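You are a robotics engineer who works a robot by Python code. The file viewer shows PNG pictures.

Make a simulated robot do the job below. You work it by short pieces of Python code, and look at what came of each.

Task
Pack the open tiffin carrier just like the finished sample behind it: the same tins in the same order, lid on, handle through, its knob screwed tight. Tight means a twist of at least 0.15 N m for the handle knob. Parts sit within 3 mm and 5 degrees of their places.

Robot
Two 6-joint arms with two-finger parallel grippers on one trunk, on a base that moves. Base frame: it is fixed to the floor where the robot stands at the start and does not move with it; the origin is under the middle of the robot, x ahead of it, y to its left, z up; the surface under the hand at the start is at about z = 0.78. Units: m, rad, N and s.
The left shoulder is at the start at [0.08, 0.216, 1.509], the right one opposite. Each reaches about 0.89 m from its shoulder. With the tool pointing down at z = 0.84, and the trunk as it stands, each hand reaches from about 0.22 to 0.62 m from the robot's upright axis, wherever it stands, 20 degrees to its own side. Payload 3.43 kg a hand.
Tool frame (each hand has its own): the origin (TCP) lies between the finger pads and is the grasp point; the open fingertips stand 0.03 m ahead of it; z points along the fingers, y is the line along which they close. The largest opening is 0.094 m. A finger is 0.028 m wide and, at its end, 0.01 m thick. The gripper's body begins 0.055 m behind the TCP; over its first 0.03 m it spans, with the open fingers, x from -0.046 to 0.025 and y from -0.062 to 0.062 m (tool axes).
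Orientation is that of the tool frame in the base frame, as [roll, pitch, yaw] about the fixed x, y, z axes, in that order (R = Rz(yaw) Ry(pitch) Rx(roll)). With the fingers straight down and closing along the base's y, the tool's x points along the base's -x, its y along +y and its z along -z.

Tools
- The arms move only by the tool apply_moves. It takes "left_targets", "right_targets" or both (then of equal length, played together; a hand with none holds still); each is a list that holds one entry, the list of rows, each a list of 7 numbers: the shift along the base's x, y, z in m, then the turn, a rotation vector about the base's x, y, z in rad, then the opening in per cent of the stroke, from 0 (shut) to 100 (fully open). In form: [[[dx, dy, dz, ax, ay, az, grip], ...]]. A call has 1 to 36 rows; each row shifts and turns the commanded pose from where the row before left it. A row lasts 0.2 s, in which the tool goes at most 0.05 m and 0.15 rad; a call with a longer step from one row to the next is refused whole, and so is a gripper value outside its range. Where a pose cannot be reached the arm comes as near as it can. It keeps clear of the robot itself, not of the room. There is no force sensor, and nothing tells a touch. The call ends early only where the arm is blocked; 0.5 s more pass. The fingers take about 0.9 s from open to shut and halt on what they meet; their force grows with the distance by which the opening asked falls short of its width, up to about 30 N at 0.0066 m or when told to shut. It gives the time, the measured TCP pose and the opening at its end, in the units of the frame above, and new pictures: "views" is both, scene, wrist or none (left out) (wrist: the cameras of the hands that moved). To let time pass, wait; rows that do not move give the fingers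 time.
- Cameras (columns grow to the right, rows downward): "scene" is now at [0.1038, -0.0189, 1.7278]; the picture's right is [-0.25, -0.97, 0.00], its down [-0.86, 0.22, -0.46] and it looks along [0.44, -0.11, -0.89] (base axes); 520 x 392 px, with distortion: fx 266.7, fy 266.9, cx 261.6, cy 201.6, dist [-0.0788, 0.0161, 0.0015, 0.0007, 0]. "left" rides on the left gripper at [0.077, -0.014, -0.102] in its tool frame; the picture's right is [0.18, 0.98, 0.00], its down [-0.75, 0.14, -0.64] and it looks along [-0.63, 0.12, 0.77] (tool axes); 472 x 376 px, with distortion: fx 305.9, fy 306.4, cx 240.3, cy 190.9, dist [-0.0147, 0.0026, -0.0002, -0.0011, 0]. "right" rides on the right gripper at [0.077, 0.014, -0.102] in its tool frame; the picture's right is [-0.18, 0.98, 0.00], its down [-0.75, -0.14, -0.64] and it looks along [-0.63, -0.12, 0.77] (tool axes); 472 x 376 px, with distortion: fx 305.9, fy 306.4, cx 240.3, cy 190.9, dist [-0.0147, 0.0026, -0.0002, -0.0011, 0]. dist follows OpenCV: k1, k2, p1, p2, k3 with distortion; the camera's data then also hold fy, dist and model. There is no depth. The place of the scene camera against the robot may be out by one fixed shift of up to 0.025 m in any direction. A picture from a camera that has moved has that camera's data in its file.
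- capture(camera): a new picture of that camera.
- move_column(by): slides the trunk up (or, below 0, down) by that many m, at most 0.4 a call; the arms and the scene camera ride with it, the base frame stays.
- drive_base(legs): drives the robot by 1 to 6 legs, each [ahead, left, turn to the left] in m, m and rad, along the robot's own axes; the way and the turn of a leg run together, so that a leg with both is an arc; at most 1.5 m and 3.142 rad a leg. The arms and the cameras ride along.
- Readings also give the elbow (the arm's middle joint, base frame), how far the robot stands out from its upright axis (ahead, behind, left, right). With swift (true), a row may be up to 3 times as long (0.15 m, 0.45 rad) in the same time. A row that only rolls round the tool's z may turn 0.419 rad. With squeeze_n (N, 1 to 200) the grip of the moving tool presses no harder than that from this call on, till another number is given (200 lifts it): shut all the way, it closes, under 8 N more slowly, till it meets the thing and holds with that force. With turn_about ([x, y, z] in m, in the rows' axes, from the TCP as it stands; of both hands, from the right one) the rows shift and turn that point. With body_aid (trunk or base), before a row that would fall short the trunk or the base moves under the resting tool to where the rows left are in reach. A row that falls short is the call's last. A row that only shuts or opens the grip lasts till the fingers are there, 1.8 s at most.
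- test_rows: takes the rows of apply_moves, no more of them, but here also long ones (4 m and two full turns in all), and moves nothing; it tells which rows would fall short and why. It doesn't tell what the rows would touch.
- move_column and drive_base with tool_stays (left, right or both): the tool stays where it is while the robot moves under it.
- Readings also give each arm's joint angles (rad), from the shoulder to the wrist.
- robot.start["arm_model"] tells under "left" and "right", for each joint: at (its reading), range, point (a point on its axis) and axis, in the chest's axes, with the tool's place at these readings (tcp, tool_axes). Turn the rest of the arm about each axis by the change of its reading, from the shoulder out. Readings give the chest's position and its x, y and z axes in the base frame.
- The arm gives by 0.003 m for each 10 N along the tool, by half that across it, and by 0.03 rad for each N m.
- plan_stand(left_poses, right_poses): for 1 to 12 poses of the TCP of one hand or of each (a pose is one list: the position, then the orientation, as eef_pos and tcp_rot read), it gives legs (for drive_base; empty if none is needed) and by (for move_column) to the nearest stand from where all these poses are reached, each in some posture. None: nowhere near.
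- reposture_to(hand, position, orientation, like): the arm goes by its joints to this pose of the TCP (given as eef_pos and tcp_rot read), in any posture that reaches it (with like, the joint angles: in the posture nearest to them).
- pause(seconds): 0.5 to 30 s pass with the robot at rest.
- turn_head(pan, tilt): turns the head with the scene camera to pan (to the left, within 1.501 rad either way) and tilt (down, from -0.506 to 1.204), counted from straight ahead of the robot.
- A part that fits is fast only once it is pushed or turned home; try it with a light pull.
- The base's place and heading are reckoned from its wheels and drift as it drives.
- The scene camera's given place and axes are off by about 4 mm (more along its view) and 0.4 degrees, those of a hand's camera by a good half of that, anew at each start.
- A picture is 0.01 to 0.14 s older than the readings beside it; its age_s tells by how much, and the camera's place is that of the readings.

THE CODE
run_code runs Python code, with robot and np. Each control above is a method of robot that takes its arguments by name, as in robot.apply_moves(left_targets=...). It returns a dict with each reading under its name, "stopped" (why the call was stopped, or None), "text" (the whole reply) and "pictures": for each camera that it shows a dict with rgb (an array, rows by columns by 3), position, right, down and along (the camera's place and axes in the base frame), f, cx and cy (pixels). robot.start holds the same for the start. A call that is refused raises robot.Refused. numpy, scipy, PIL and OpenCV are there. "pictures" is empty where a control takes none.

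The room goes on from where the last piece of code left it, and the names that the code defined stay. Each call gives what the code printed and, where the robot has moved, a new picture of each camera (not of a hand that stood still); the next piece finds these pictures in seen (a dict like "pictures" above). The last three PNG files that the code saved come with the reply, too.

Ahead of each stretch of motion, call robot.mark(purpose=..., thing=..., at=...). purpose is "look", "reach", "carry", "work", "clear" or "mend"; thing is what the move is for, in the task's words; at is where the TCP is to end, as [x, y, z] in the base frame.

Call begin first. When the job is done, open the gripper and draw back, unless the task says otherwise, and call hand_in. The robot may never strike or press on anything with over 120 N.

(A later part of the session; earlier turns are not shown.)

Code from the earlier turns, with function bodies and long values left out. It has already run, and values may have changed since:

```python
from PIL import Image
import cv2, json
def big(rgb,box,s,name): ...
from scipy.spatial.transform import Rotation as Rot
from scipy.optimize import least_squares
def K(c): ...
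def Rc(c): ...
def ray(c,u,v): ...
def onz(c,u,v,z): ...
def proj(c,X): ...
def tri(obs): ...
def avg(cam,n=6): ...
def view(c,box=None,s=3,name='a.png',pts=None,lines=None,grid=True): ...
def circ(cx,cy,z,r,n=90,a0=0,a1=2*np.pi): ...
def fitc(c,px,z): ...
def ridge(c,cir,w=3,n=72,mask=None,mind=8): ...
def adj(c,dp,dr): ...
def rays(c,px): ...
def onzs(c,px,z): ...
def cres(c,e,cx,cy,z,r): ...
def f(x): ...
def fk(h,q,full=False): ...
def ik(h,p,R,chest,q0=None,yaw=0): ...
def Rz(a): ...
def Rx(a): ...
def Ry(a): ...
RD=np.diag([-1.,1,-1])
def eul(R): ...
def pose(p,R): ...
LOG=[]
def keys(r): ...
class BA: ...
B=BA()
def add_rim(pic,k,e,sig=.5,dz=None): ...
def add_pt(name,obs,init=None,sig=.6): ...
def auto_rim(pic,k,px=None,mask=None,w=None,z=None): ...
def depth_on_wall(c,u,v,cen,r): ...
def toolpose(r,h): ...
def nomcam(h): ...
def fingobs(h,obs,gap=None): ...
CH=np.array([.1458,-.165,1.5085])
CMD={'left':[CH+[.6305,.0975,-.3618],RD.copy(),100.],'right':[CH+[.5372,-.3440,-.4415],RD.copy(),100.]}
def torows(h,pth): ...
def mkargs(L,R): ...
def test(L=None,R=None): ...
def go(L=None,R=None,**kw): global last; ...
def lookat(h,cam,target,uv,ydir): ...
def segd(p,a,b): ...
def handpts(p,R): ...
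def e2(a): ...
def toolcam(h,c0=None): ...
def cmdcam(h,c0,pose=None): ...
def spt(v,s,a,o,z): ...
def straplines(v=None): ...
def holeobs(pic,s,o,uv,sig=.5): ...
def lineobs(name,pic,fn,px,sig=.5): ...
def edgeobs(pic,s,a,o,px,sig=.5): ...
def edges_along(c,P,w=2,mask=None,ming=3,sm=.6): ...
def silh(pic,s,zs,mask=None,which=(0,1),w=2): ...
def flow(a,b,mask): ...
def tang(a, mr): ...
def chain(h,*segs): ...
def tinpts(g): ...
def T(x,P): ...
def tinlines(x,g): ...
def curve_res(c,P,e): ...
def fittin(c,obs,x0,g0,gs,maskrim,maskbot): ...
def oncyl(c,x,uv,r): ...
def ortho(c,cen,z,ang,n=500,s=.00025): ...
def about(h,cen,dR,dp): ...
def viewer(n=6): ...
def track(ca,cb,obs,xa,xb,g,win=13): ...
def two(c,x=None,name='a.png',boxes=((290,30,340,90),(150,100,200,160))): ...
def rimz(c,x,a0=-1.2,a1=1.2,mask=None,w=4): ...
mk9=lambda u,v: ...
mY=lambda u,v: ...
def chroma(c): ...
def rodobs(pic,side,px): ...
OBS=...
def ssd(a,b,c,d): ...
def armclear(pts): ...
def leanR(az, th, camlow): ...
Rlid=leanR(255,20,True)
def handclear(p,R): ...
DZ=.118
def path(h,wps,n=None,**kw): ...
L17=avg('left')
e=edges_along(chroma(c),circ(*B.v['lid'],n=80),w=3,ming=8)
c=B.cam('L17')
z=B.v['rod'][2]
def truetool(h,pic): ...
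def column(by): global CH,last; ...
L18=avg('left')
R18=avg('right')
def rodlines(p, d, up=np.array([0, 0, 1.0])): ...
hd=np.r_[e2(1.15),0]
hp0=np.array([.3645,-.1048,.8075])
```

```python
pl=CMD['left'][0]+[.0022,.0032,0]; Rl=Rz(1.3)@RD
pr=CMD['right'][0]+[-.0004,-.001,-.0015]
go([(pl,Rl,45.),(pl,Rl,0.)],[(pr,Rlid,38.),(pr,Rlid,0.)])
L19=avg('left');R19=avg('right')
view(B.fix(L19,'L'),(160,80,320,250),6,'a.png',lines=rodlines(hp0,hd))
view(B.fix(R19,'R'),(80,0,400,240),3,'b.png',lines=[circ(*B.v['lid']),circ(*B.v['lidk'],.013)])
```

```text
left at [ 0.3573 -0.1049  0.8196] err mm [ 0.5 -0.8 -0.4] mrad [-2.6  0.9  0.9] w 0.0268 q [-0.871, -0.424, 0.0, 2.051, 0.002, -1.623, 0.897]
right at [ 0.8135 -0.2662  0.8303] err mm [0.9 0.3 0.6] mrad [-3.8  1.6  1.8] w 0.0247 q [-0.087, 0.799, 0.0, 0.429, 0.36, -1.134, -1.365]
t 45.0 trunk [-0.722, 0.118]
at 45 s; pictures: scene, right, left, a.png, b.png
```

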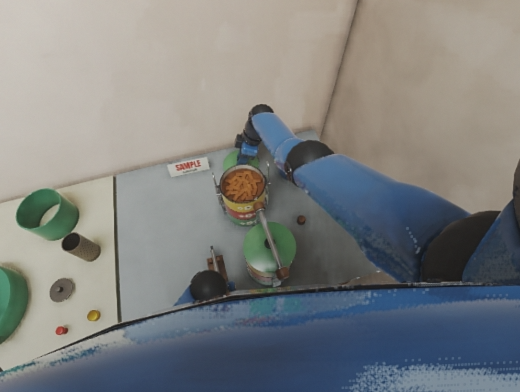

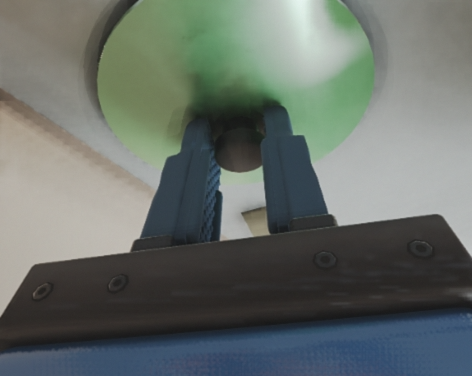

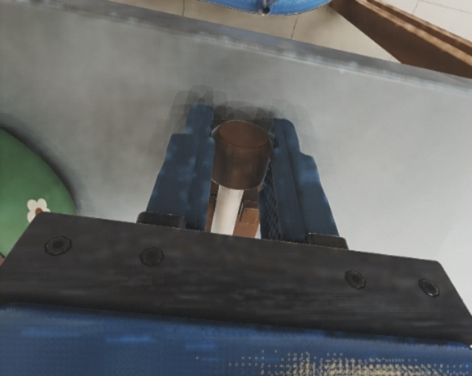

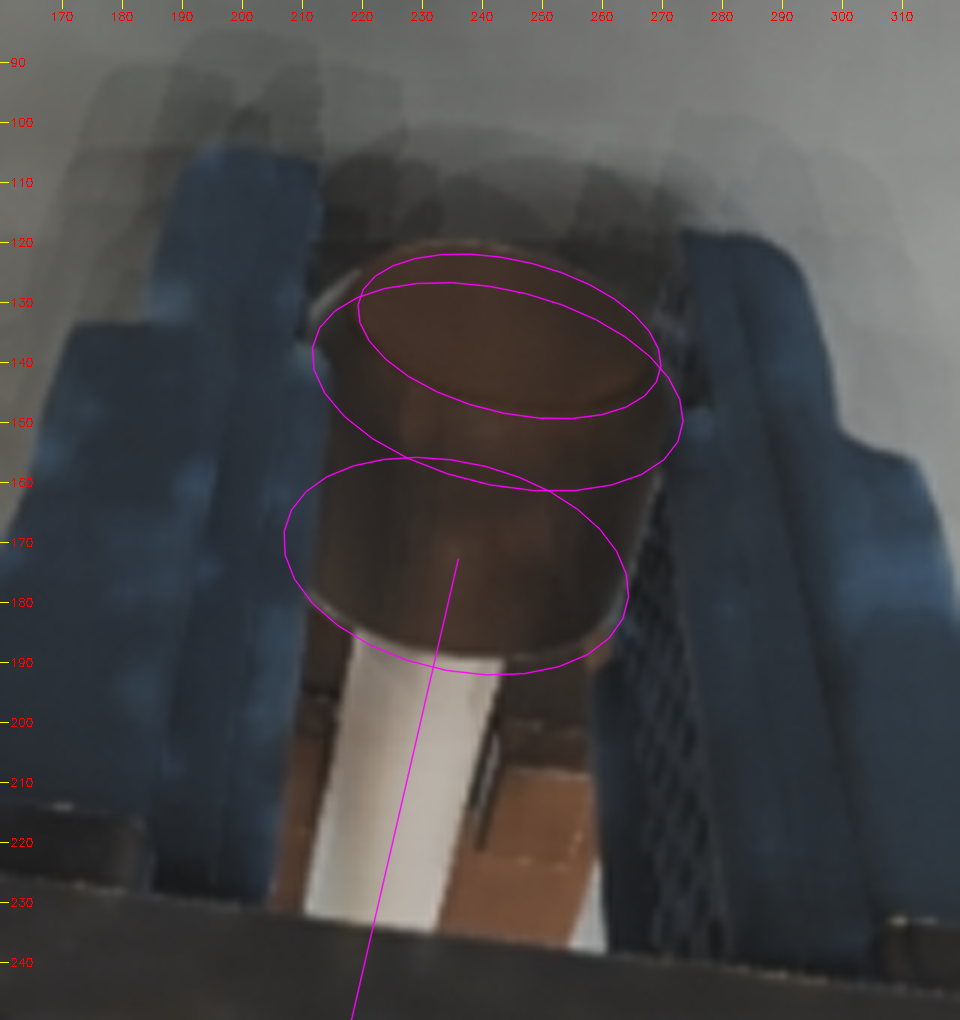

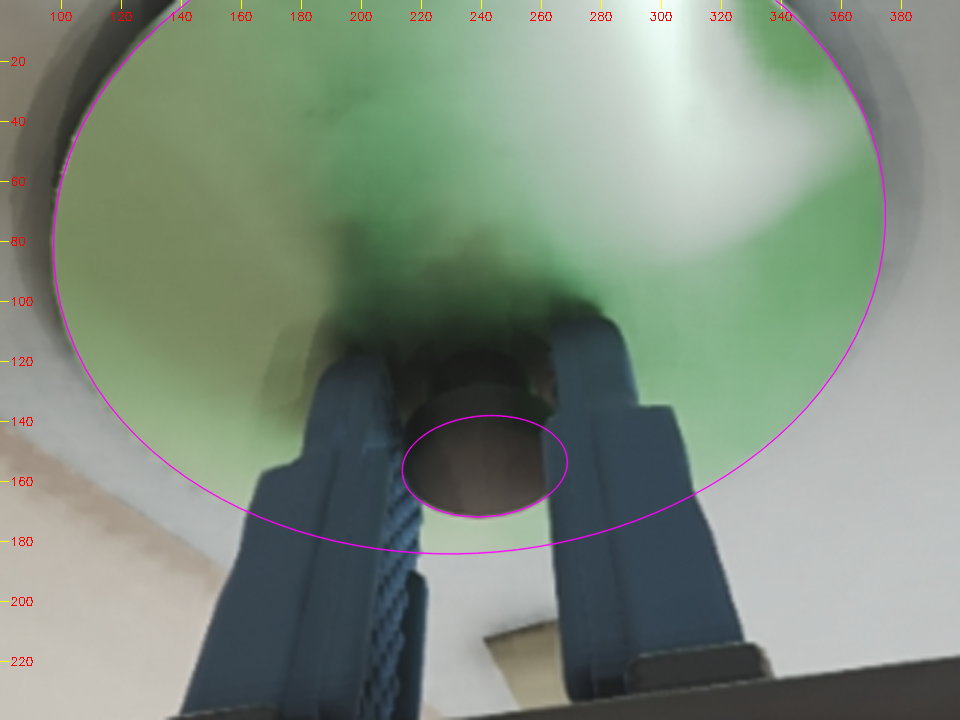

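```python
pm,Rm=toolpose(last,'right'); LIDT=Rm.T@(B.v['lid'][:3]-pm); LIDR=Rm.copy()
robot.mark(purpose='carry',thing='lid',at=[.631,-.243,.997])
column(DZ)
L20=avg('left');R20=avg('right');S20=avg('scene')
Image.fromarray(cv2.resize(np.hstack([L19['rgb'][90:250,170:310],L20['rgb'][90:250,170:310]]),None,fx=4,fy=4,interpolation=cv2.INTER_CUBIC)).save('a.png')
c=toolcam('right',R20); lc=(circ(0,0,0,.067)@LIDR)+LIDT
view(c,(80,0,400,240),3,'b.png',lines=[lc])
pm,Rm=toolpose(last,'left')
view(B.fix(S20,'S'),(180,200,280,300),9,'c.png',lines=rodlines(hp0+[0,0,DZ],hd))
```

```text
None [0.1473, -0.1648, 1.5077] [-0.84, 0.0] 47.0
left [ 0.3589 -0.1045  0.9366] [ 2.1 -0.4 -1.4] 0.0268 [-0.867, -0.424, 0.0, 2.047, 0.003, -1.623, 0.894]
right [ 0.814  -0.2648  0.9466] [ 1.4  1.7 -1.1] 0.0247 [-0.086, 0.791, 0.0, 0.449, 0.358, -1.143, -1.361]
at 47 s; pictures: scene, right, left, a.png, b.png, c.png
```

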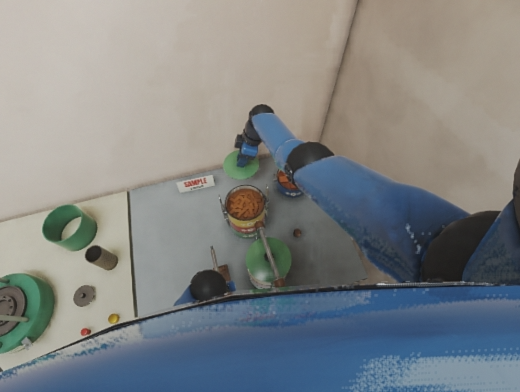

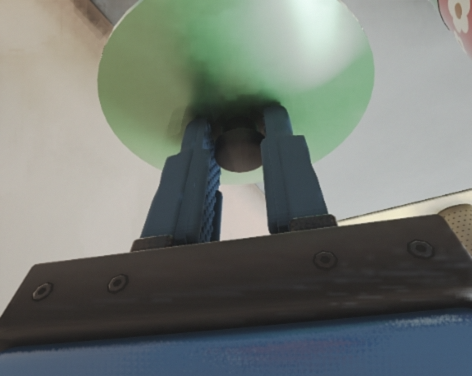

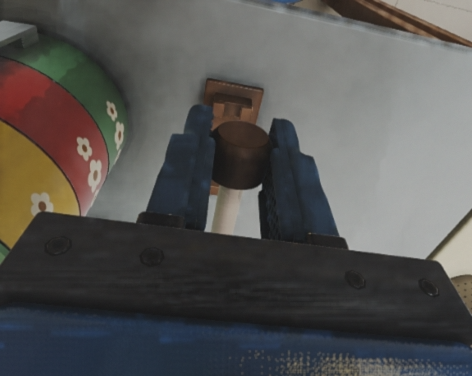

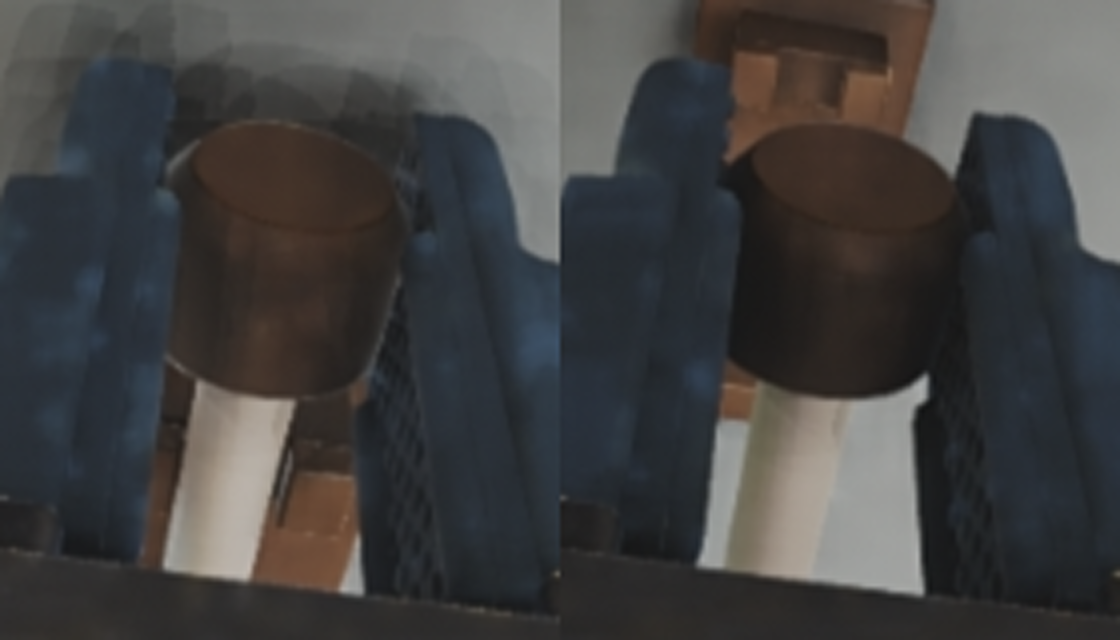

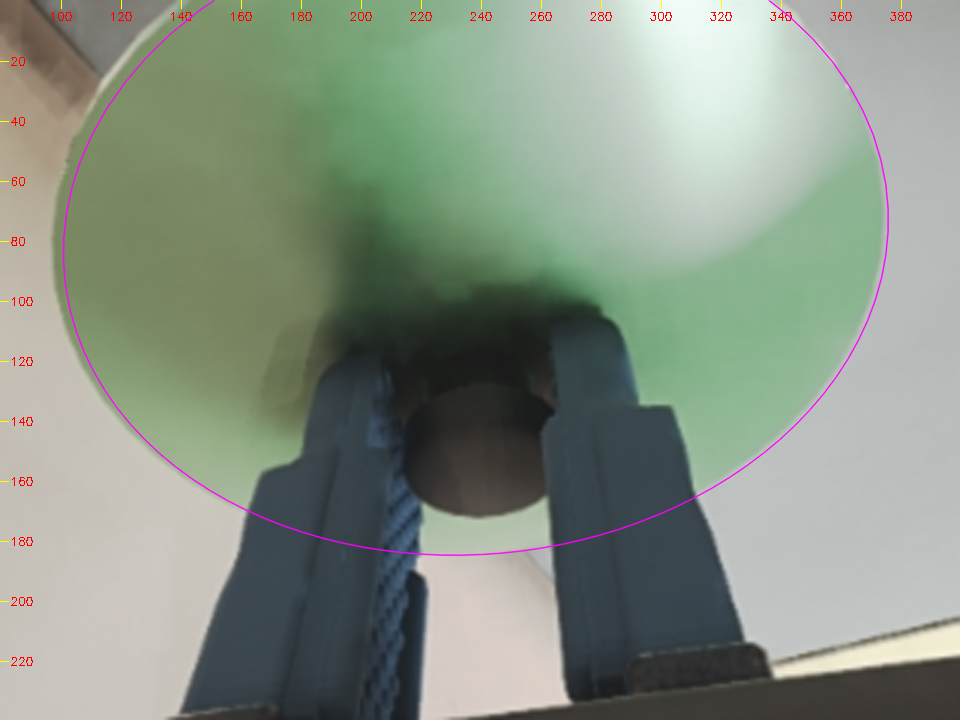

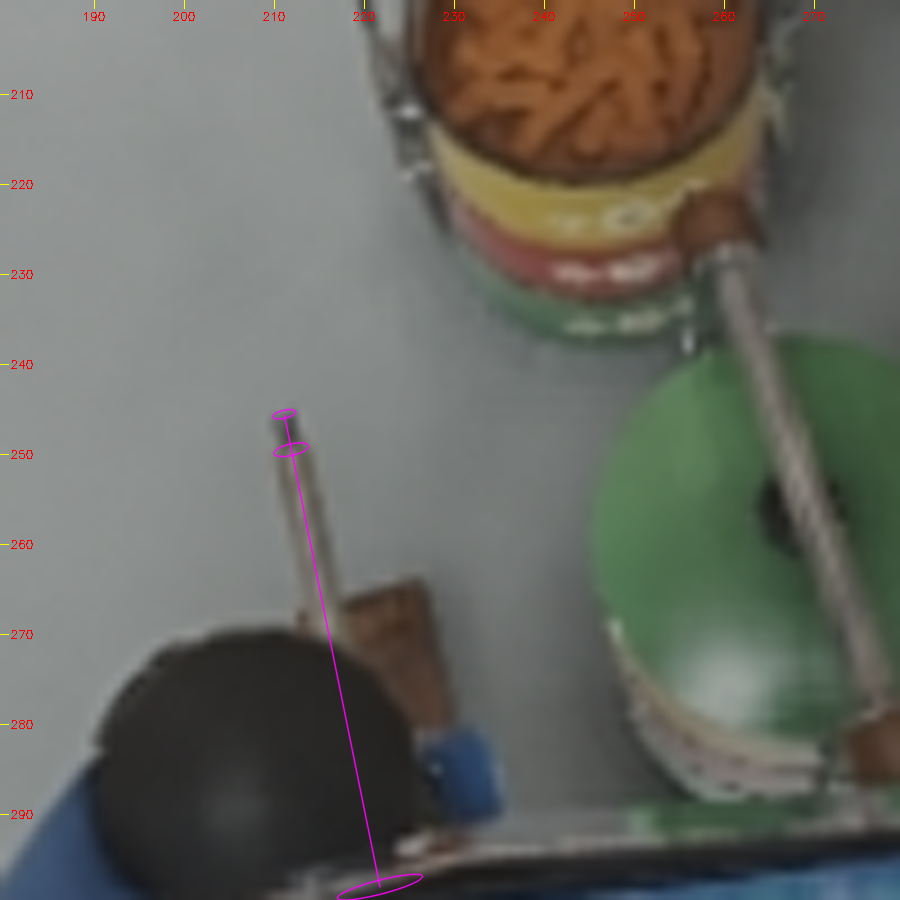

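```python
ct=toolcam('right',R20)
def lidfit(ct,x0):
    x=np.array(x0,float)
    for w in(6,2.5):
        e=edges_along(chroma(ct),(circ(0,0,0,.067,n=90)@LIDR)+x,w=w,mask=lambda u,v:not(150<u<320 and v>120) and not(u>300 and v<45),ming=6)
        s=least_squares(lambda x:curve_res(ct,(circ(0,0,0,.067,n=200)@LIDR)+x,e),x,x_scale=1e-3,loss='soft_l1',f_scale=.7); x=s.x
    print(len(e),s.cost,LIDR@(x-LIDT)*1000); return x
LIDT2=lidfit(ct,LIDT)
cg3=np.array([.6333,-.2325])
offR=np.array([.001,.0012,0])   # measured minus commanded, right hand
Pl=np.r_[cg3,0]-(Rlid@LIDT2)*[1,1,0]-offR; print(Pl,Rlid@LIDT2)
p=CMD['right'][0].copy()
Rp=chain('right',([([p[0]-.012,Pl[1]-.008,1.005],None),([.745,Pl[1],1.028],None),([Pl[0]+.03,Pl[1],1.024],None),([Pl[0],Pl[1],1.01],None)],dict(vmax=.032)))
for w in Rp: print(np.round(w[0]+Rlid@LIDT2,4),handclear(*w[:2]))
test(None,Rp)
```

```text
42 0.3490413998901166 [ 0.7488 -1.1732  0.0263]
[ 0.6294 -0.2434  0.    ] [ 0.0029  0.0097 -0.0439]
[ 0.8146 -0.2523  0.9215] {'strapR': np.float64(0.098), 'strapL': np.float64(0.129), 'sampleH': np.float64(0.203), 'sample': np.float64(0.245)}
[ 0.8083 -0.2447  0.9507] {'strapR': np.float64(0.097), 'strapL': np.float64(0.123), 'sampleH': np.float64(0.197), 'sample': np.float64(0.242)}
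[ 0.7953 -0.2391  0.9689] {'strapR': np.float64(0.093), 'strapL': np.float64(0.109), 'sampleH': np.float64(0.187), 'sample': np.float64(0.232)}
[ 0.7649 -0.2346  0.9817] {'strapR': np.float64(0.078), 'strapL': np.float64(0.08), 'sampleH': np.float64(0.161), 'sample': np.float64(0.206)}
[ 0.7345 -0.2337  0.984 ] {'strapR': np.float64(0.064), 'strapL': np.float64(0.055), 'sampleH': np.float64(0.133), 'sample': np.float64(0.178)}
[ 0.704  -0.2337  0.983 ] {'strapR': np.float64(0.058), 'strapL': np.float64(0.038), 'sampleH': np.float64(0.106), 'sample': np.float64(0.149)}
[ 0.6738 -0.2337  0.9811] {'strapR': np.float64(0.064), 'strapL': np.float64(0.037), 'sampleH': np.float64(0.079), 'sample': np.float64(0.12)}
[ 0.6456 -0.2337  0.9741] {'strapR': np.float64(0.066), 'strapL': np.float64(0.051), 'sampleH': np.float64(0.053), 'sample': np.float64(0.092)}
[ 0.6323 -0.2337  0.9661] {'strapR': np.float64(0.051), 'strapL': np.float64(0.061), 'sampleH': np.float64(0.039), 'sample': np.float64(0.077)}
every row is in reach
at 47 s; pictures: scene
```

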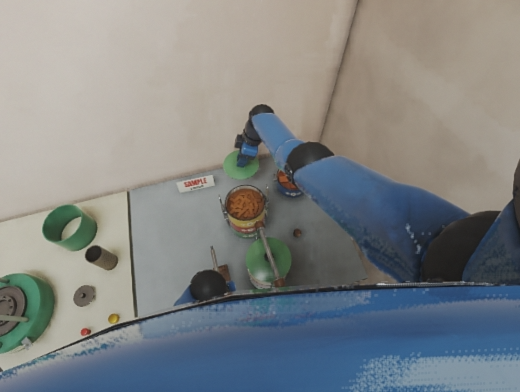

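```python
Rp=chain('right',([([p[0]-.012,Pl[1]-.008,1.005],None),([.745,Pl[1],1.028],None),([Pl[0]+.03,Pl[1],1.024],None),([Pl[0],Pl[1],1.009],None)],dict(vmax=.025)))
go(None,Rp)
R21=avg('right');S21=avg('scene')
c=B.fix(R21,'R'); pm,Rm=toolpose(last,'right'); print('lid centre',pm+Rm@LIDT2)
view(c,(60,0,420,240),3,'a.png',lines=straplines()+[circ(*cg3,.9526,.0647)])
view(B.fix(S21,'S'),(205,160,295,250),10,'b.png',lines=[circ(*(pm+Rm@LIDT2),.067)])
```

```text
right at [ 0.63   -0.2418  1.0079] err mm [ 0.6  1.6 -1.1] mrad [-3.8  1.6  1.8] w 0.0247 q [-0.185, 0.112, 0.0, 1.731, 0.314, -1.684, -1.066]
t 49.8 trunk [-0.84, 0.0]
lid centre [ 0.6328 -0.2322  0.9639]
at 50 s; pictures: scene, right, a.png, b.png
```

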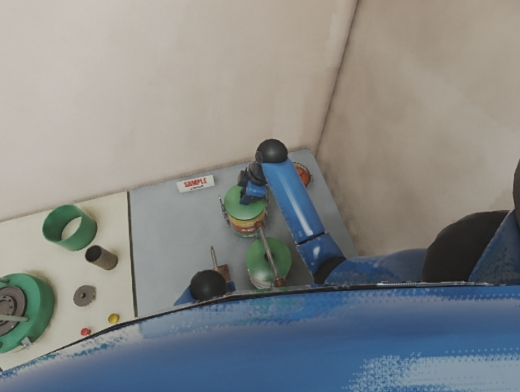

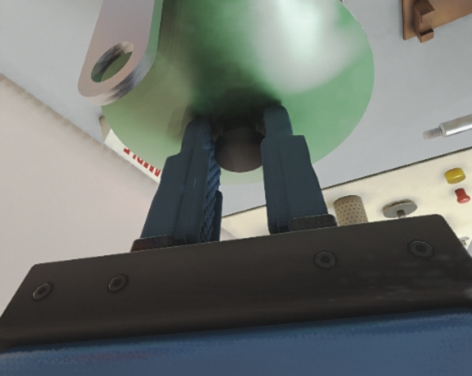

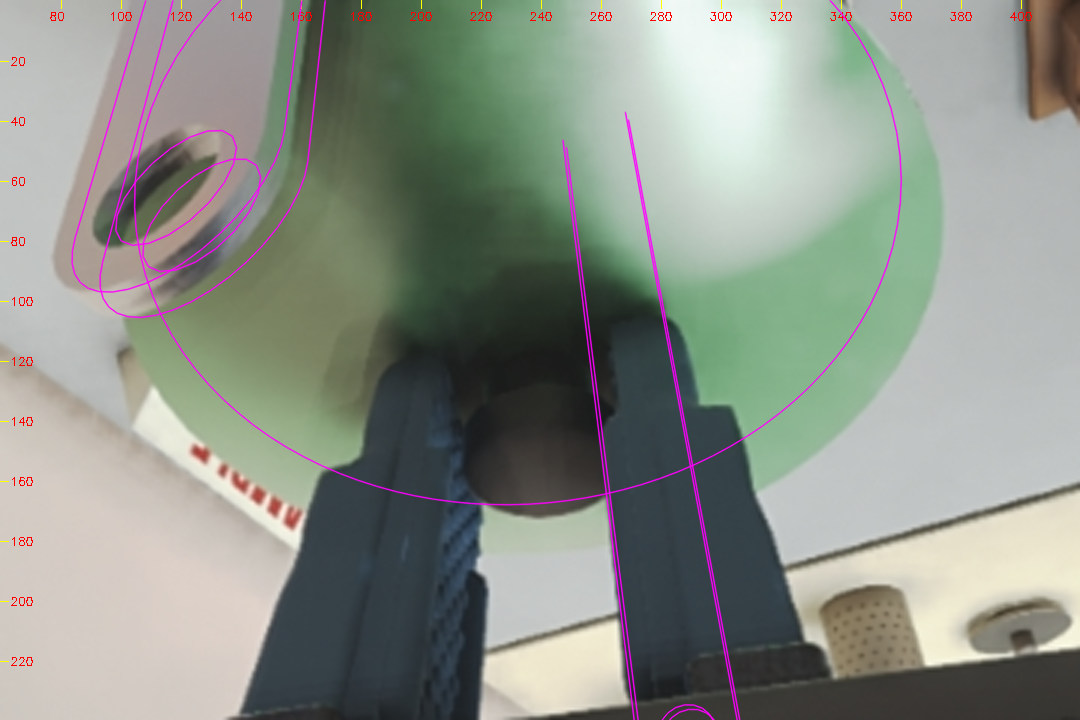

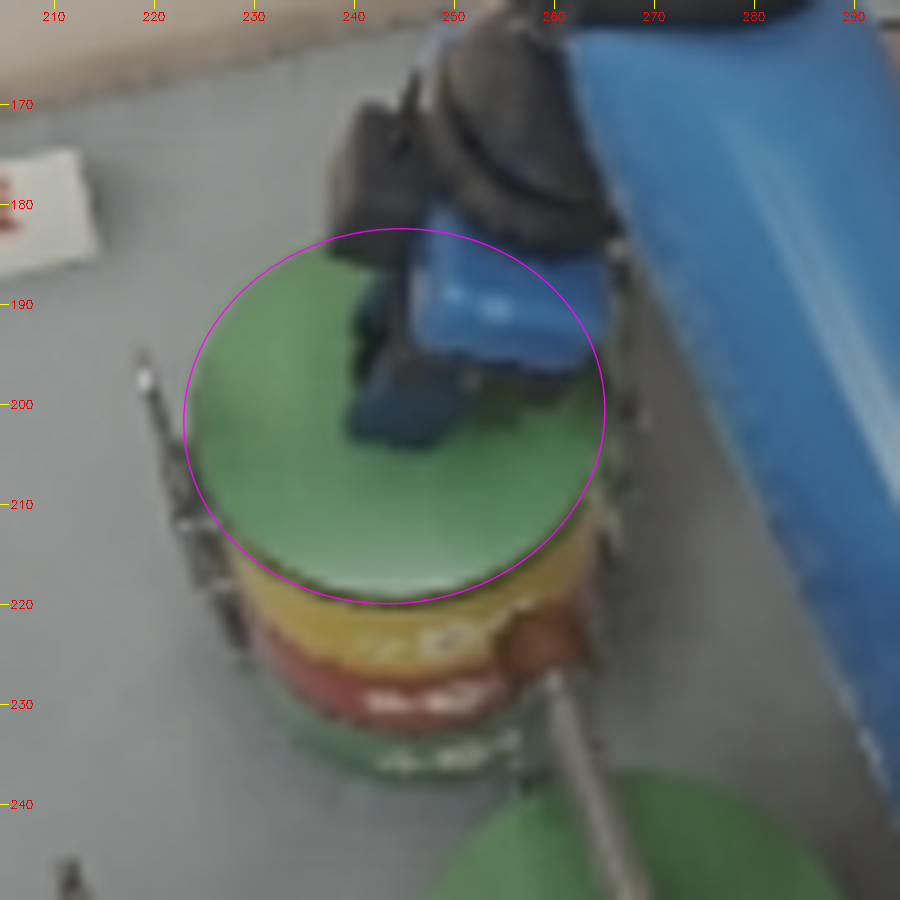

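```python
view(R21,(65,0,180,115),9,'a.png');view(R21,(410,100,472,150),16,'b.png')
print(R21['position'],cmdcam('right',R21)['position'],B.fix(R21,'R')['position'])
q=last['right_joint angles']; print(fk('right',q)[0]+CH, CMD['right'][0])
```

```text
[ 0.5893 -0.3409  1.0786] [ 0.588  -0.3419  1.0787] [ 0.5892 -0.3394  1.0788]
[ 0.6296 -0.241   1.0097] [ 0.6294 -0.2434  1.009 ]
at 50 s; pictures: a.png, b.png
```

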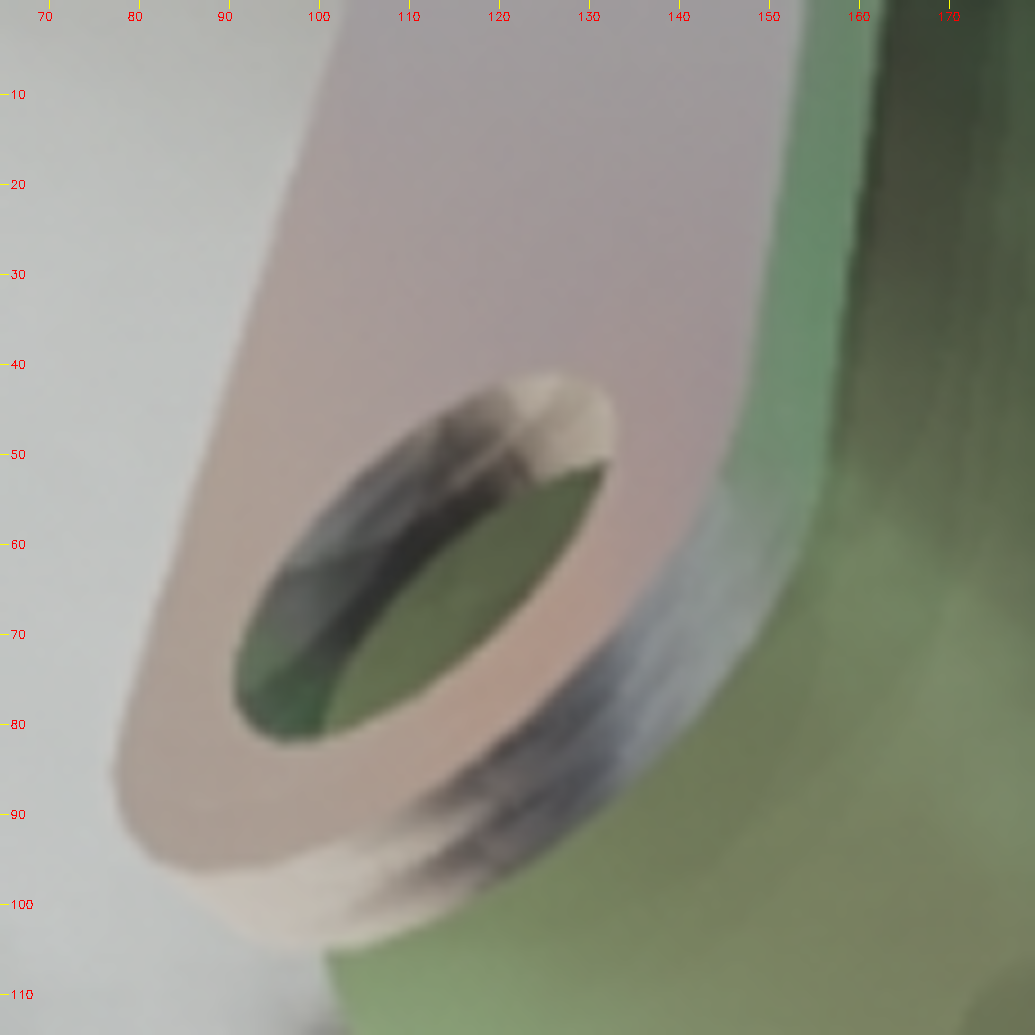

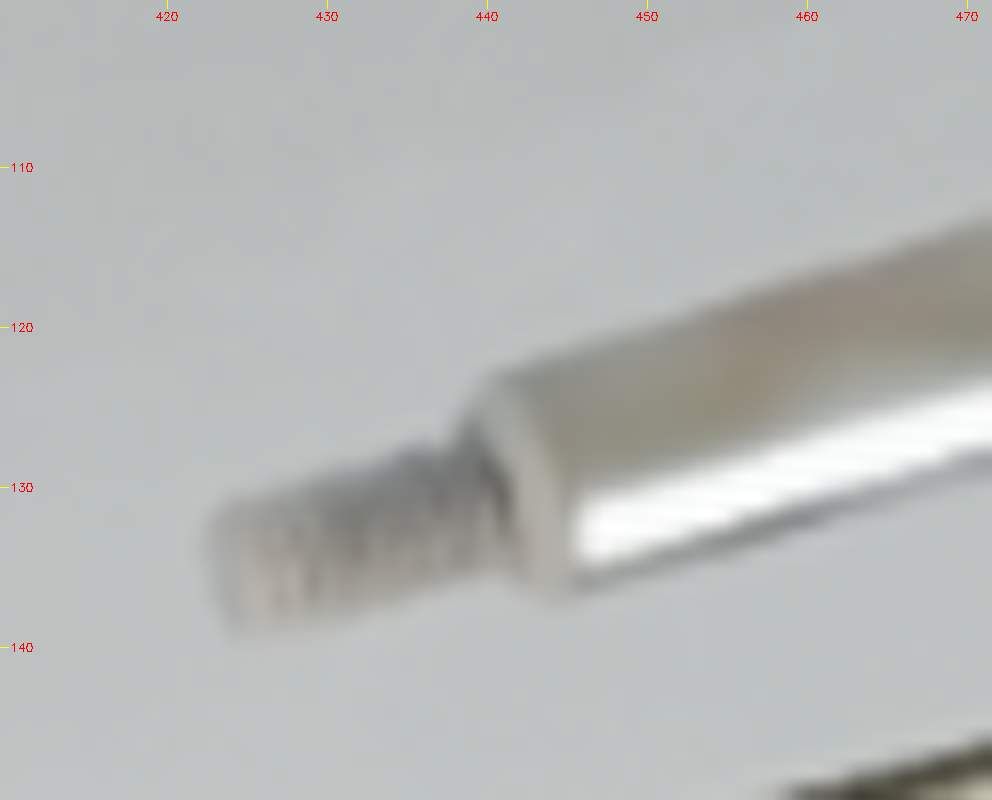

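```python
B.pic('R21',R21,'R',sp=.0012); B.add('rh',[.0065],[.001])
th=np.linspace(0,2*np.pi,120)
holeC=lambda v,s,o:spt(v,s,v['rh'][0]*np.cos(th),o,v['car'][4]+v['rh'][0]*np.sin(th))
def outC(v,s,o):
    w,zh=v['car'][3:5]; t=np.linspace(0,np.pi,50); return spt(v,s,np.r_[w,w*np.cos(t),-w],o,np.r_[.9,zh+w*np.sin(t),.9])
eh=np.array([(125.5,41),(133,47),(129,59),(120,70),(110,77.5),(98,82),(90.5,75),(96,61.5),(105,51.5),(115,44.3)])
eo=np.array([(103,2),(93.3,32),(84,61),(77.2,85),(86,96.3),(103,93.5),(153.7,2),(148,40)])
ei=np.array([(162.3,5),(158.3,38),(154,63),(140.5,81),(120,97.5),(103,105)])
B.obs['hR21']=lambda v,C:curve_res(C['R21'],holeC(v,-1,1),eh)/.6
B.obs['oR21']=lambda v,C:curve_res(C['R21'],outC(v,-1,1),eo)/.6
B.obs['iR21']=lambda v,C:curve_res(C['R21'],outC(v,-1,-1),ei)/.6
add_pt('bd2',dict(R21=(403.5,39.3))) if False else None
B.solve(); B.show('cg','car','rh','pR21','mR')
p_,R_=truetool('right','R21'); print('lid centre',p_+R_@LIDT2,'carrier',B.v['cg'])
c=B.cam('R21')
for nm,uv in [('tip',(423,135)),('shoulder',(442.5,129.8)),('rod',(470,121))]:
    for y in(-.1015,):
        d=ray(c,*uv); print(nm,c['position']+d*(y-c['position'][1])/d[1])
print(toolpose(last,'left'),CMD['left'][0])
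view(c,(65,0,180,115),9,'a.png',lines=[holeC(B.v,-1,1),holeC(B.v,-1,-1),outC(B.v,-1,1),outC(B.v,-1,-1)])
```

```text
cost 170.5 {'e3L0': 2.0, 'edgeR1-1-1-1': 1.4, 'rodL110': 2.4}
cg [ 0.6338 -0.2325] +- [0.5 0.5]
car [-0.0103  0.0729  0.0031  0.0108  1.012 ] +- [3.4 0.2 0.1 0.1 0.9]
rh [0.0066] +- [0.1]
pR21 [-0.0006  0.0007 -0.0003 -0.0001 -0.0001 -0.0001] +- [0.7 0.7 0.8 1.2 1.2 1.2]
mR [ 0.0008  0.0008  0.0014  0.0017 -0.0037 -0.0003] +- [0.3 0.5 0.8 1.5 1.6 1.3]
lid centre [ 0.6321 -0.2308  0.9643] carrier [ 0.6338 -0.2325]
tip [ 0.5251 -0.1015  0.9242]
shoulder [ 0.5111 -0.1015  0.9248]
rod [ 0.4918 -0.1015  0.9242]
(array([ 0.3589, -0.1051,  0.9375]), array([[-0.9997, -0.0236, -0.0009],
       [-0.0236,  0.9997, -0.0026],
       [ 0.001 , -0.0026, -1.    ]])) [ 0.3568 -0.1041  0.938 ]
at 50 s; pictures: a.png
```

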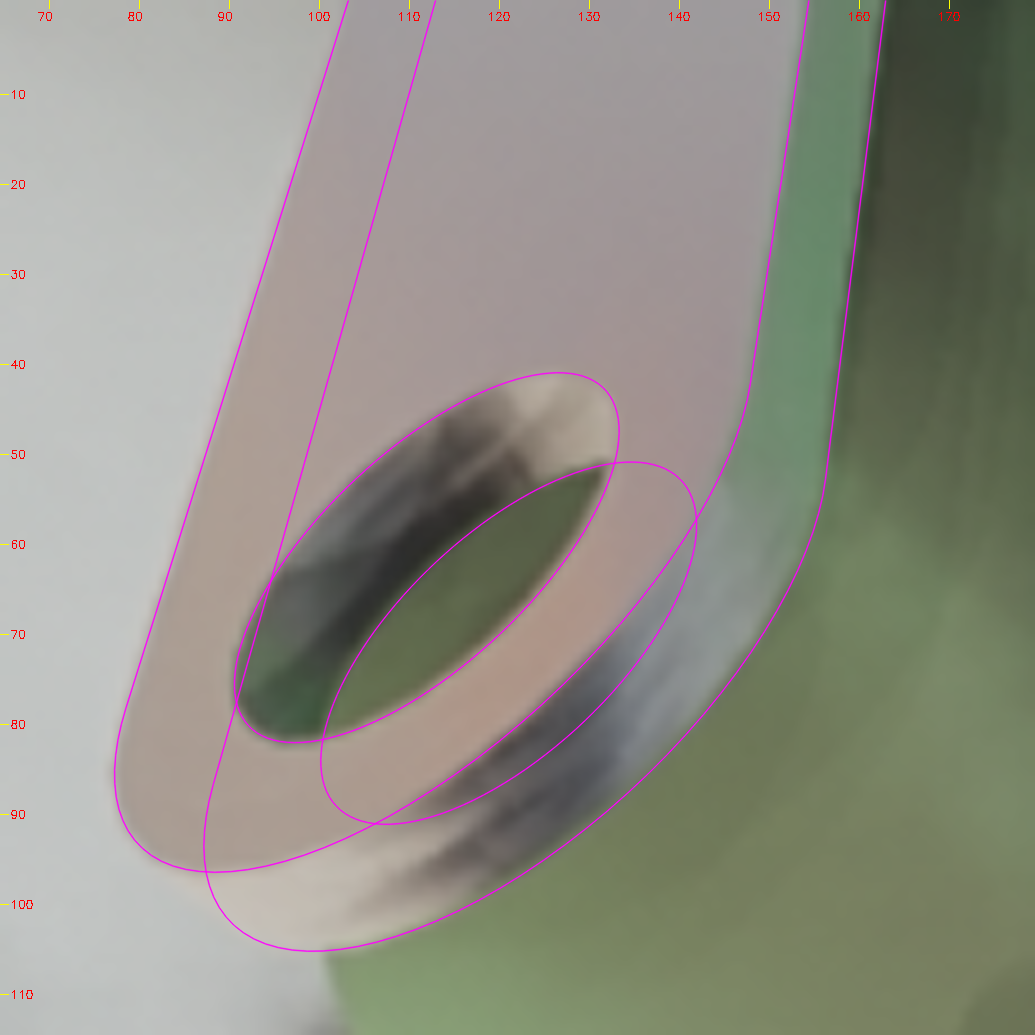

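```python
p=CMD['right'][0]+[.0016,-.0015,0]
robot.mark(purpose='work',thing='lid',at=[float(p[0]),float(p[1]),float(p[2]-.0105)])
go(None,[(p+[0,0,-d],Rlid,0.) for d in(.002,.006,.010,.013)])
R22=avg('right');S22=avg('scene')
def relfit(c0,obsf,sp=.002):
    def cc(x): return adj(c0,x[:3],x[3:])
    s=least_squares(lambda x:np.r_[obsf(cc(x)),x[:3]/sp,x[3:]/.0015],np.zeros(6),x_scale=1e-3,loss='soft_l1',f_scale=2); print('relfit',s.x,round(s.cost,1)); return cc(s.x)
c=B.fix(R22,'R')
def strapedges(c,curves,w=5):
    out=[]
    for P,Q in curves:
        e=edges_along(c,Q,w=w,ming=4); out.append((P,e))
    return out
tt=np.linspace(0,2*np.pi,30)
cur=[(holeC(B.v,-1,1),holeC(B.v,-1,1)[::4]),(outC(B.v,-1,1),spt(B.v,-1,B.v['car'][3],1,np.linspace(.985,1.01,8)))]
view(c,(40,0,400,240),3,'a.png',lines=straplines())
view(B.fix(S22,'S'),(205,160,295,250),10,'b.png')
print(lidfit(toolcam('right',R22),LIDT2)-LIDT2)
```

```text
right at [ 0.632  -0.2428  0.9971] err mm [1.  2.1 1.1] mrad [-4.1  0.5  3.4] w 0.0247 q [-0.18, 0.113, 0.0, 1.695, 0.314, -1.651, -1.082]
t 50.7 trunk [-0.84, 0.0]
27 0.7967399250926378 [ 0.7497 -1.4191  0.0564]
[ 0.0002 -0.0001 -0.0001]
at 51 s; pictures: scene, right, a.png, b.png
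```

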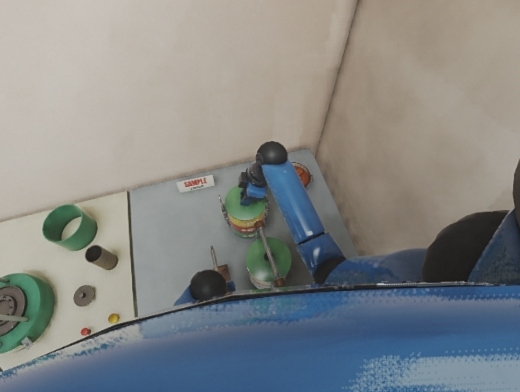

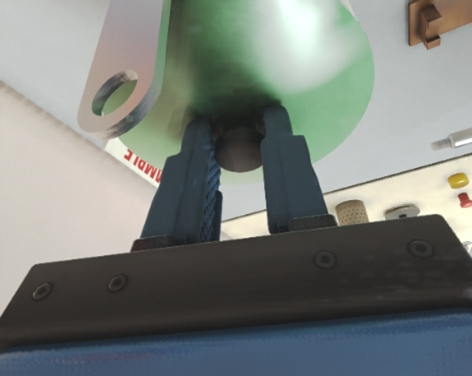

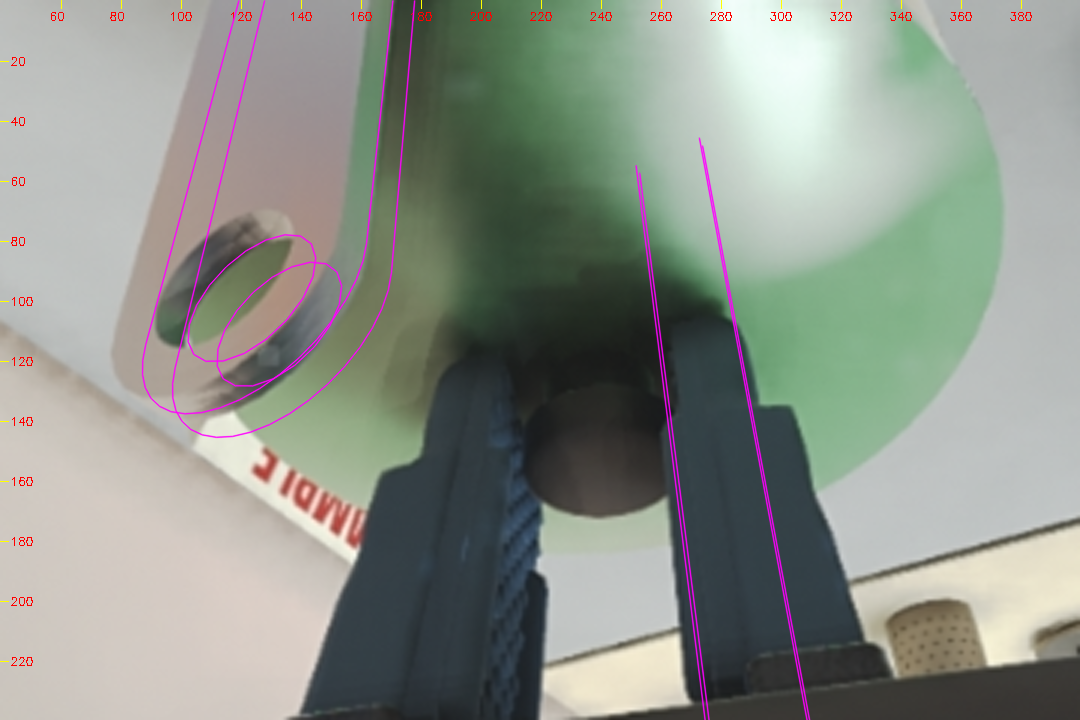

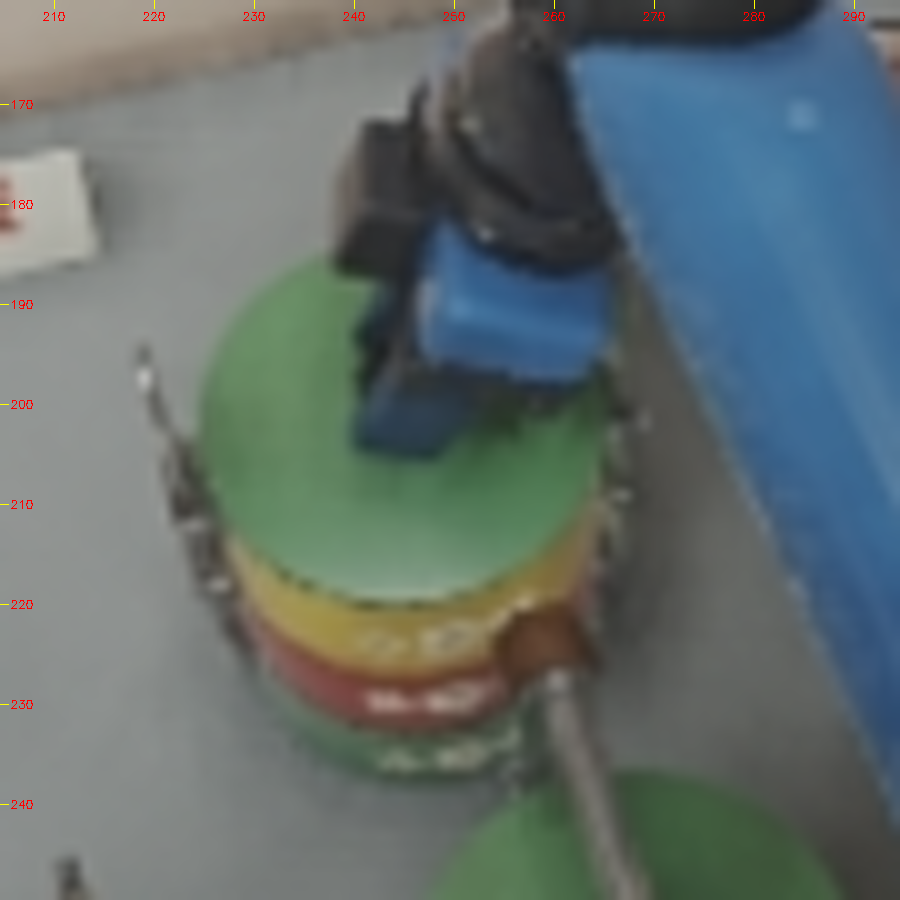

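```python
c=B.fix(R22,'R')
eh2=np.array([(128,69.5),(137,77),(97,115),(91,107)]); eo2=np.array([(110,2),(77,117),(162.5,2)])
c2=relfit(c,lambda c:np.r_[curve_res(c,holeC(B.v,-1,1),eh2),curve_res(c,outC(B.v,-1,1),eo2)])
eh2=edges_along(c2,holeC(B.v,-1,1)[::5],w=2); eo2=edges_along(c2,np.r_[spt(B.v,-1,B.v['car'][3],1,np.linspace(.975,1.01,8)),outC(B.v,-1,1)[2:-2:4]],w=2); ei2=edges_along(c2,spt(B.v,-1,-B.v['car'][3],-1,np.linspace(.975,1.01,8)),w=2)
c2=relfit(c,lambda c:np.r_[curve_res(c,holeC(B.v,-1,1),eh2),curve_res(c,outC(B.v,-1,1),eo2),curve_res(c,outC(B.v,-1,-1),ei2)]/.7)
t=toolcam('right'); R_=Rc(c2)@Rc(t).T; p_=c2['position']-R_@t['position']
print('tool',p_,'cmd',CMD['right'][0],'lid',p_+R_@LIDT2,'carrier',B.v['cg'])
view(c2,(60,0,200,150),7,'a.png',lines=[holeC(B.v,-1,1),outC(B.v,-1,1),outC(B.v,-1,-1)])
# the sample for comparison: its lid knob top and handle height
for pic,uv in dict(S0=(307,198.7),S1=(255.3,210.7),S2=(268.6,256.3)).items(): print(pic,onz(B.cam(pic),*uv,.978))
print(tri([(B.cam(p),*uv) for p,uv in dict(S0=(307,198.7),S1=(255.3,210.7),S2=(268.6,256.3)).items()]))
```

```text
relfit [-0.0005  0.0024  0.      0.     -0.      0.0001] 0.7
relfit [-0.0001  0.0026 -0.0004  0.0008  0.0004  0.0002] 3.5
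tool [ 0.6314 -0.2413  0.9975] cmd [ 0.631  -0.2449  0.996 ] lid [ 0.6342 -0.2317  0.9535] carrier [ 0.6338 -0.2325]
S0 [ 0.4355 -0.2579  0.978 ]
S1 [ 0.4355 -0.2591  0.978 ]
S2 [ 0.4348 -0.2601  0.978 ]
(array([ 0.4363, -0.2594,  0.9753]), [array([0.3, 0. ]), array([0.1, 0.1]), array([-0.4, -0.2])])
at 51 s; pictures: a.png
```

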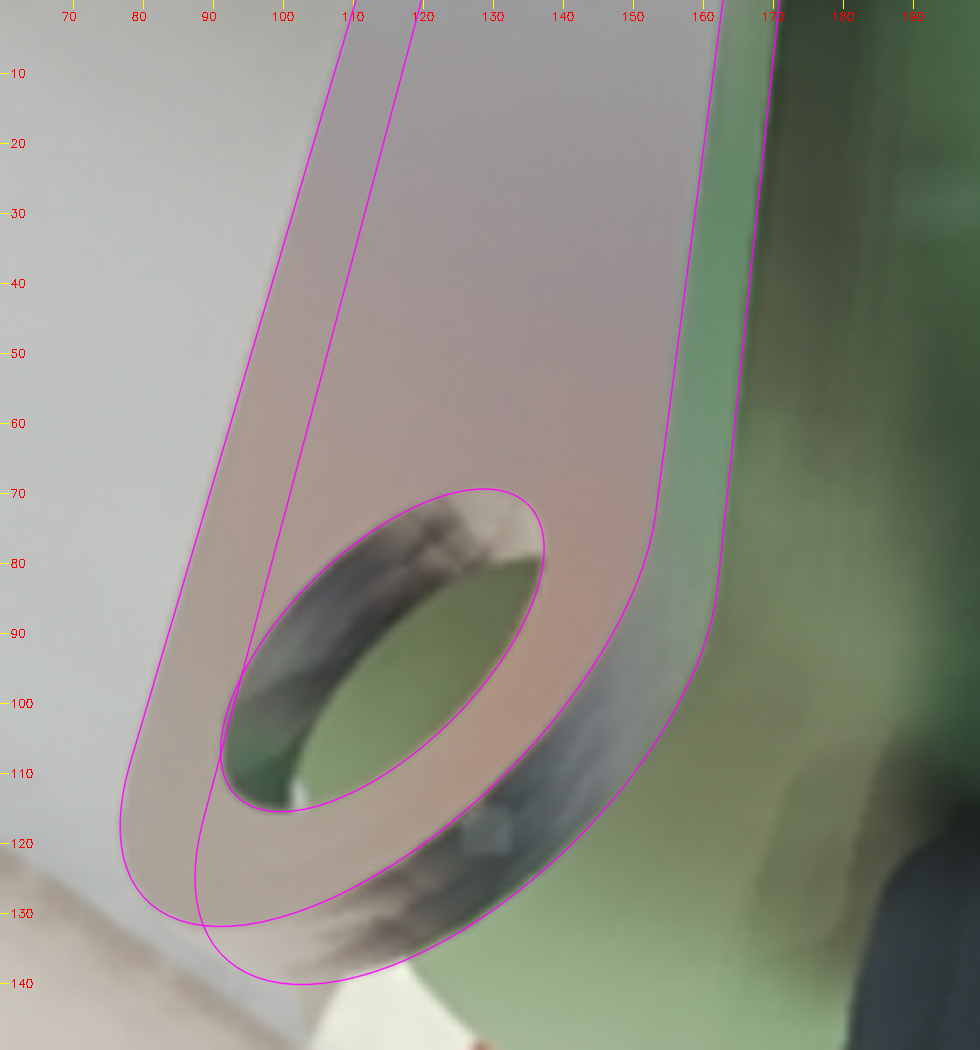

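```python
for pic,uv in [('S0',(341,258)),('S0',(345,270)),('S0',(351,284)),('S1',(316,255)),('S1',(323,282))]: print(onz(B.cam(pic),*uv,0))
kn=B.v['knob'][:2].copy(); Rk=Rz(142)@RD
p=CMD['right'][0].copy(); CMDs=list(CMD['right']); CMD['right']=[p,Rlid,42.]
Rp=path('right',[(p+[0,-.004,.04],None),(p+[-.008,-.025,.082],leanR(262,18,True)),([.595,-.36,1.065],leanR(285,12,True),48),([kn[0]+.01,kn[1]-.005,.99],Rz(132)@RD,52),([*kn,.90],Rk,55)],vmax=.04,wmax=.13)
CMD['right']=CMDs
def handpts(p,R,g=100):
    o=g*.00047+.016
    return [p+R@[x,y,z] for x in(-.046,-.01,.025) for y in(-.062,0,.062) for z in(-.055,-.085)]+[p+R@[x,y,z] for x in(-.014,.014) for y in(-o,-o+.016,o-.016,o) for z in(.03,0,-.03)]+[p+R@[x,y,z] for x in(.06,.1) for y in(-.035,.035) for z in(-.09,-.135)]
OBS['stack']=(np.array([.634,-.2325,.90]),np.array([.634,-.2325,.8]),.067)
def handclear(p,R,g=100):
    hp=handpts(p,R,g); return {k:round(min(segd(x,c,d) for x in hp)-r,3) for k,(c,d,r) in OBS.items()}
qr=last['right_joint angles']
for i,w in enumerate(Rp+[(np.r_[kn,.814],Rk,55)]):
    qr,e,pts=ik('right',w[0],w[1],CH,q0=qr); hc=handclear(*w)
    print(i,np.round(w[0],3),np.round(qr,2),'hand',min(hc,key=hc.get),min(hc.values()),'arm',min(armclear(pts).values()))
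test(None,[(p,Rlid,42.)]+Rp)
```

```text
[ 0.4149 -0.6379  0.    ]
[ 0.3343 -0.6343  0.    ]
[ 0.2416 -0.6386  0.    ]
[ 0.4745 -0.6509  0.    ]
[ 0.298  -0.6363  0.    ]
0 [ 0.631 -0.246  1.014] [-0.17  0.11  0.    1.74  0.32 -1.7  -1.07] hand stack 0.018 arm 0.075
1 [ 0.63  -0.253  1.051] [-0.16  0.14  0.    1.83  0.32 -1.82 -1.08] hand strapR 0.037 arm 0.1
2 [ 0.623 -0.271  1.078] [-0.12  0.16  0.    1.9   0.33 -1.96 -1.17] hand strapR 0.033 arm 0.102
3 [ 0.616 -0.295  1.077] [-0.07  0.15  0.    1.91  0.31 -2.01 -1.34] hand strapR 0.022 arm 0.104
4 [ 0.608 -0.324  1.073] [-0.01  0.12  0.    1.93  0.29 -2.01 -1.52] hand strapR 0.025 arm 0.108
5 [ 0.599 -0.35   1.068] [ 0.04  0.09  0.    1.94  0.25 -2.01 -1.7 ] hand strapR 0.024 arm 0.111
6 [ 0.591 -0.367  1.061] [ 0.06  0.07  0.    1.95  0.2  -2.01 -1.85] hand strapR 0.029 arm 0.112
7 [ 0.581 -0.381  1.05 ] [ 0.07  0.05  0.    1.95  0.15 -2.01 -2.  ] hand strapR 0.039 arm 0.114
8 [ 0.571 -0.393  1.033] [ 0.08  0.03  0.    1.94  0.09 -2.01 -2.14] hand strapR 0.053 arm 0.116
9 [ 0.561 -0.401  1.012] [ 0.08 -0.02  0.    1.93  0.04 -1.93 -2.27] hand strapR 0.065 arm 0.112
10 [ 0.555 -0.404  0.989] [ 0.07 -0.06  0.    1.9   0.   -1.84 -2.38] hand strapR 0.06 arm 0.105
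11 [ 0.55  -0.404  0.959] [ 0.07 -0.09  0.    1.83  0.   -1.75 -2.45] hand strapR 0.055 arm 0.096
12 [ 0.546 -0.401  0.921] [ 0.06 -0.1   0.    1.72  0.   -1.63 -2.51] hand sampleH 0.057 arm 0.08
13 [ 0.545 -0.399  0.9  ] [ 0.06 -0.09  0.    1.66  0.   -1.56 -2.54] hand strapR 0.056 arm 0.074
14 [ 0.545 -0.399  0.814] [ 0.06 -0.03  0.    1.31  0.   -1.28 -2.54] hand sample 0.053 arm 0.059
right hand would fall short: row 6, 7, 8 (row 6: joint 5 at its end (1 is at the shoulder); short by 0.027 m and 0.105 rad; another posture of the arm reaches the last pose; with body_aid the robot looks for a place from which the rows are in reach)
at 51 s; pictures: scene
```

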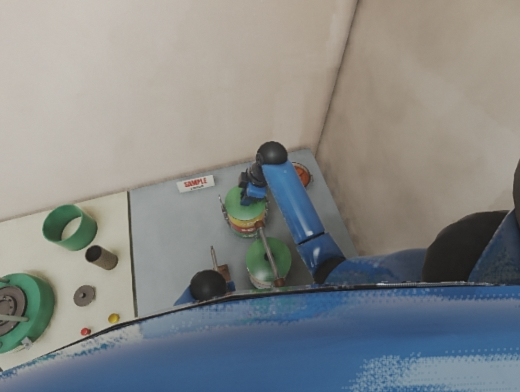

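```python
CMD['right']=[p,Rlid,42.]
Rp=path('right',[(p+[0,-.004,.04],None),(p+[-.008,-.025,.084],Ry(-6)@leanR(265,16,True)),([.595,-.36,1.068],Ry(-15)@leanR(285,8,True),48),([kn[0]+.01,kn[1]-.005,.99],Ry(-6)@Rz(132)@RD,52),([*kn,.90],Rk,55)],vmax=.04,wmax=.13)
CMD['right']=CMDs
print([min(handclear(*w).values()) for w in Rp])
t=robot.test_rows(**mkargs(None,[(p,Rlid,42.)]+Rp))['text']; print(t)
if t.startswith('every'):
    robot.mark(purpose='clear',thing='lid',at=[float(a) for a in p+[-.008,-.025,.084]])
    go(None,[(p,Rlid,42.)])
    robot.mark(purpose='reach',thing='handle knob',at=[float(kn[0]),float(kn[1]),.814])
    go(None,Rp)
    R23=avg('right');S23=avg('scene')
    view(B.fix(R23,'R'),None,2,'a.png',lines=[circ(*kn,.8,.011),circ(*kn,.78,.0137)])
    view(B.fix(S23,'S'),(205,160,295,250),10,'b.png',lines=[circ(*B.v['cg'],.9535,.067),circ(*B.v['cg'],.9797,.013)])
```

```text
[np.float64(0.019), np.float64(0.038), np.float64(0.039), np.float64(0.032), np.float64(0.029), np.float64(0.03), np.float64(0.035), np.float64(0.038), np.float64(0.048), np.float64(0.062), np.float64(0.065), np.float64(0.058), np.float64(0.057), np.float64(0.056)]
every row is in reach
right at [ 0.6321 -0.2423  0.9961] err mm [1.1 2.6 0.1] mrad [-4.1  0.5  3.4] w 0.0395 q [-0.182, 0.112, 0.0, 1.695, 0.314, -1.649, -1.082]
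t 51.5 trunk [-0.84, 0.0]
right at [ 0.5449 -0.3973  0.9011] err mm [0.  1.6 1.1] mrad [-0.4 -4.7 -0.8] w 0.0546 q [0.051, -0.101, 0.0, 1.667, 0.0, -1.562, -2.527]
t 55.0 trunk [-0.84, 0.0]
at 55 s; pictures: scene, right, a.png, b.png
```

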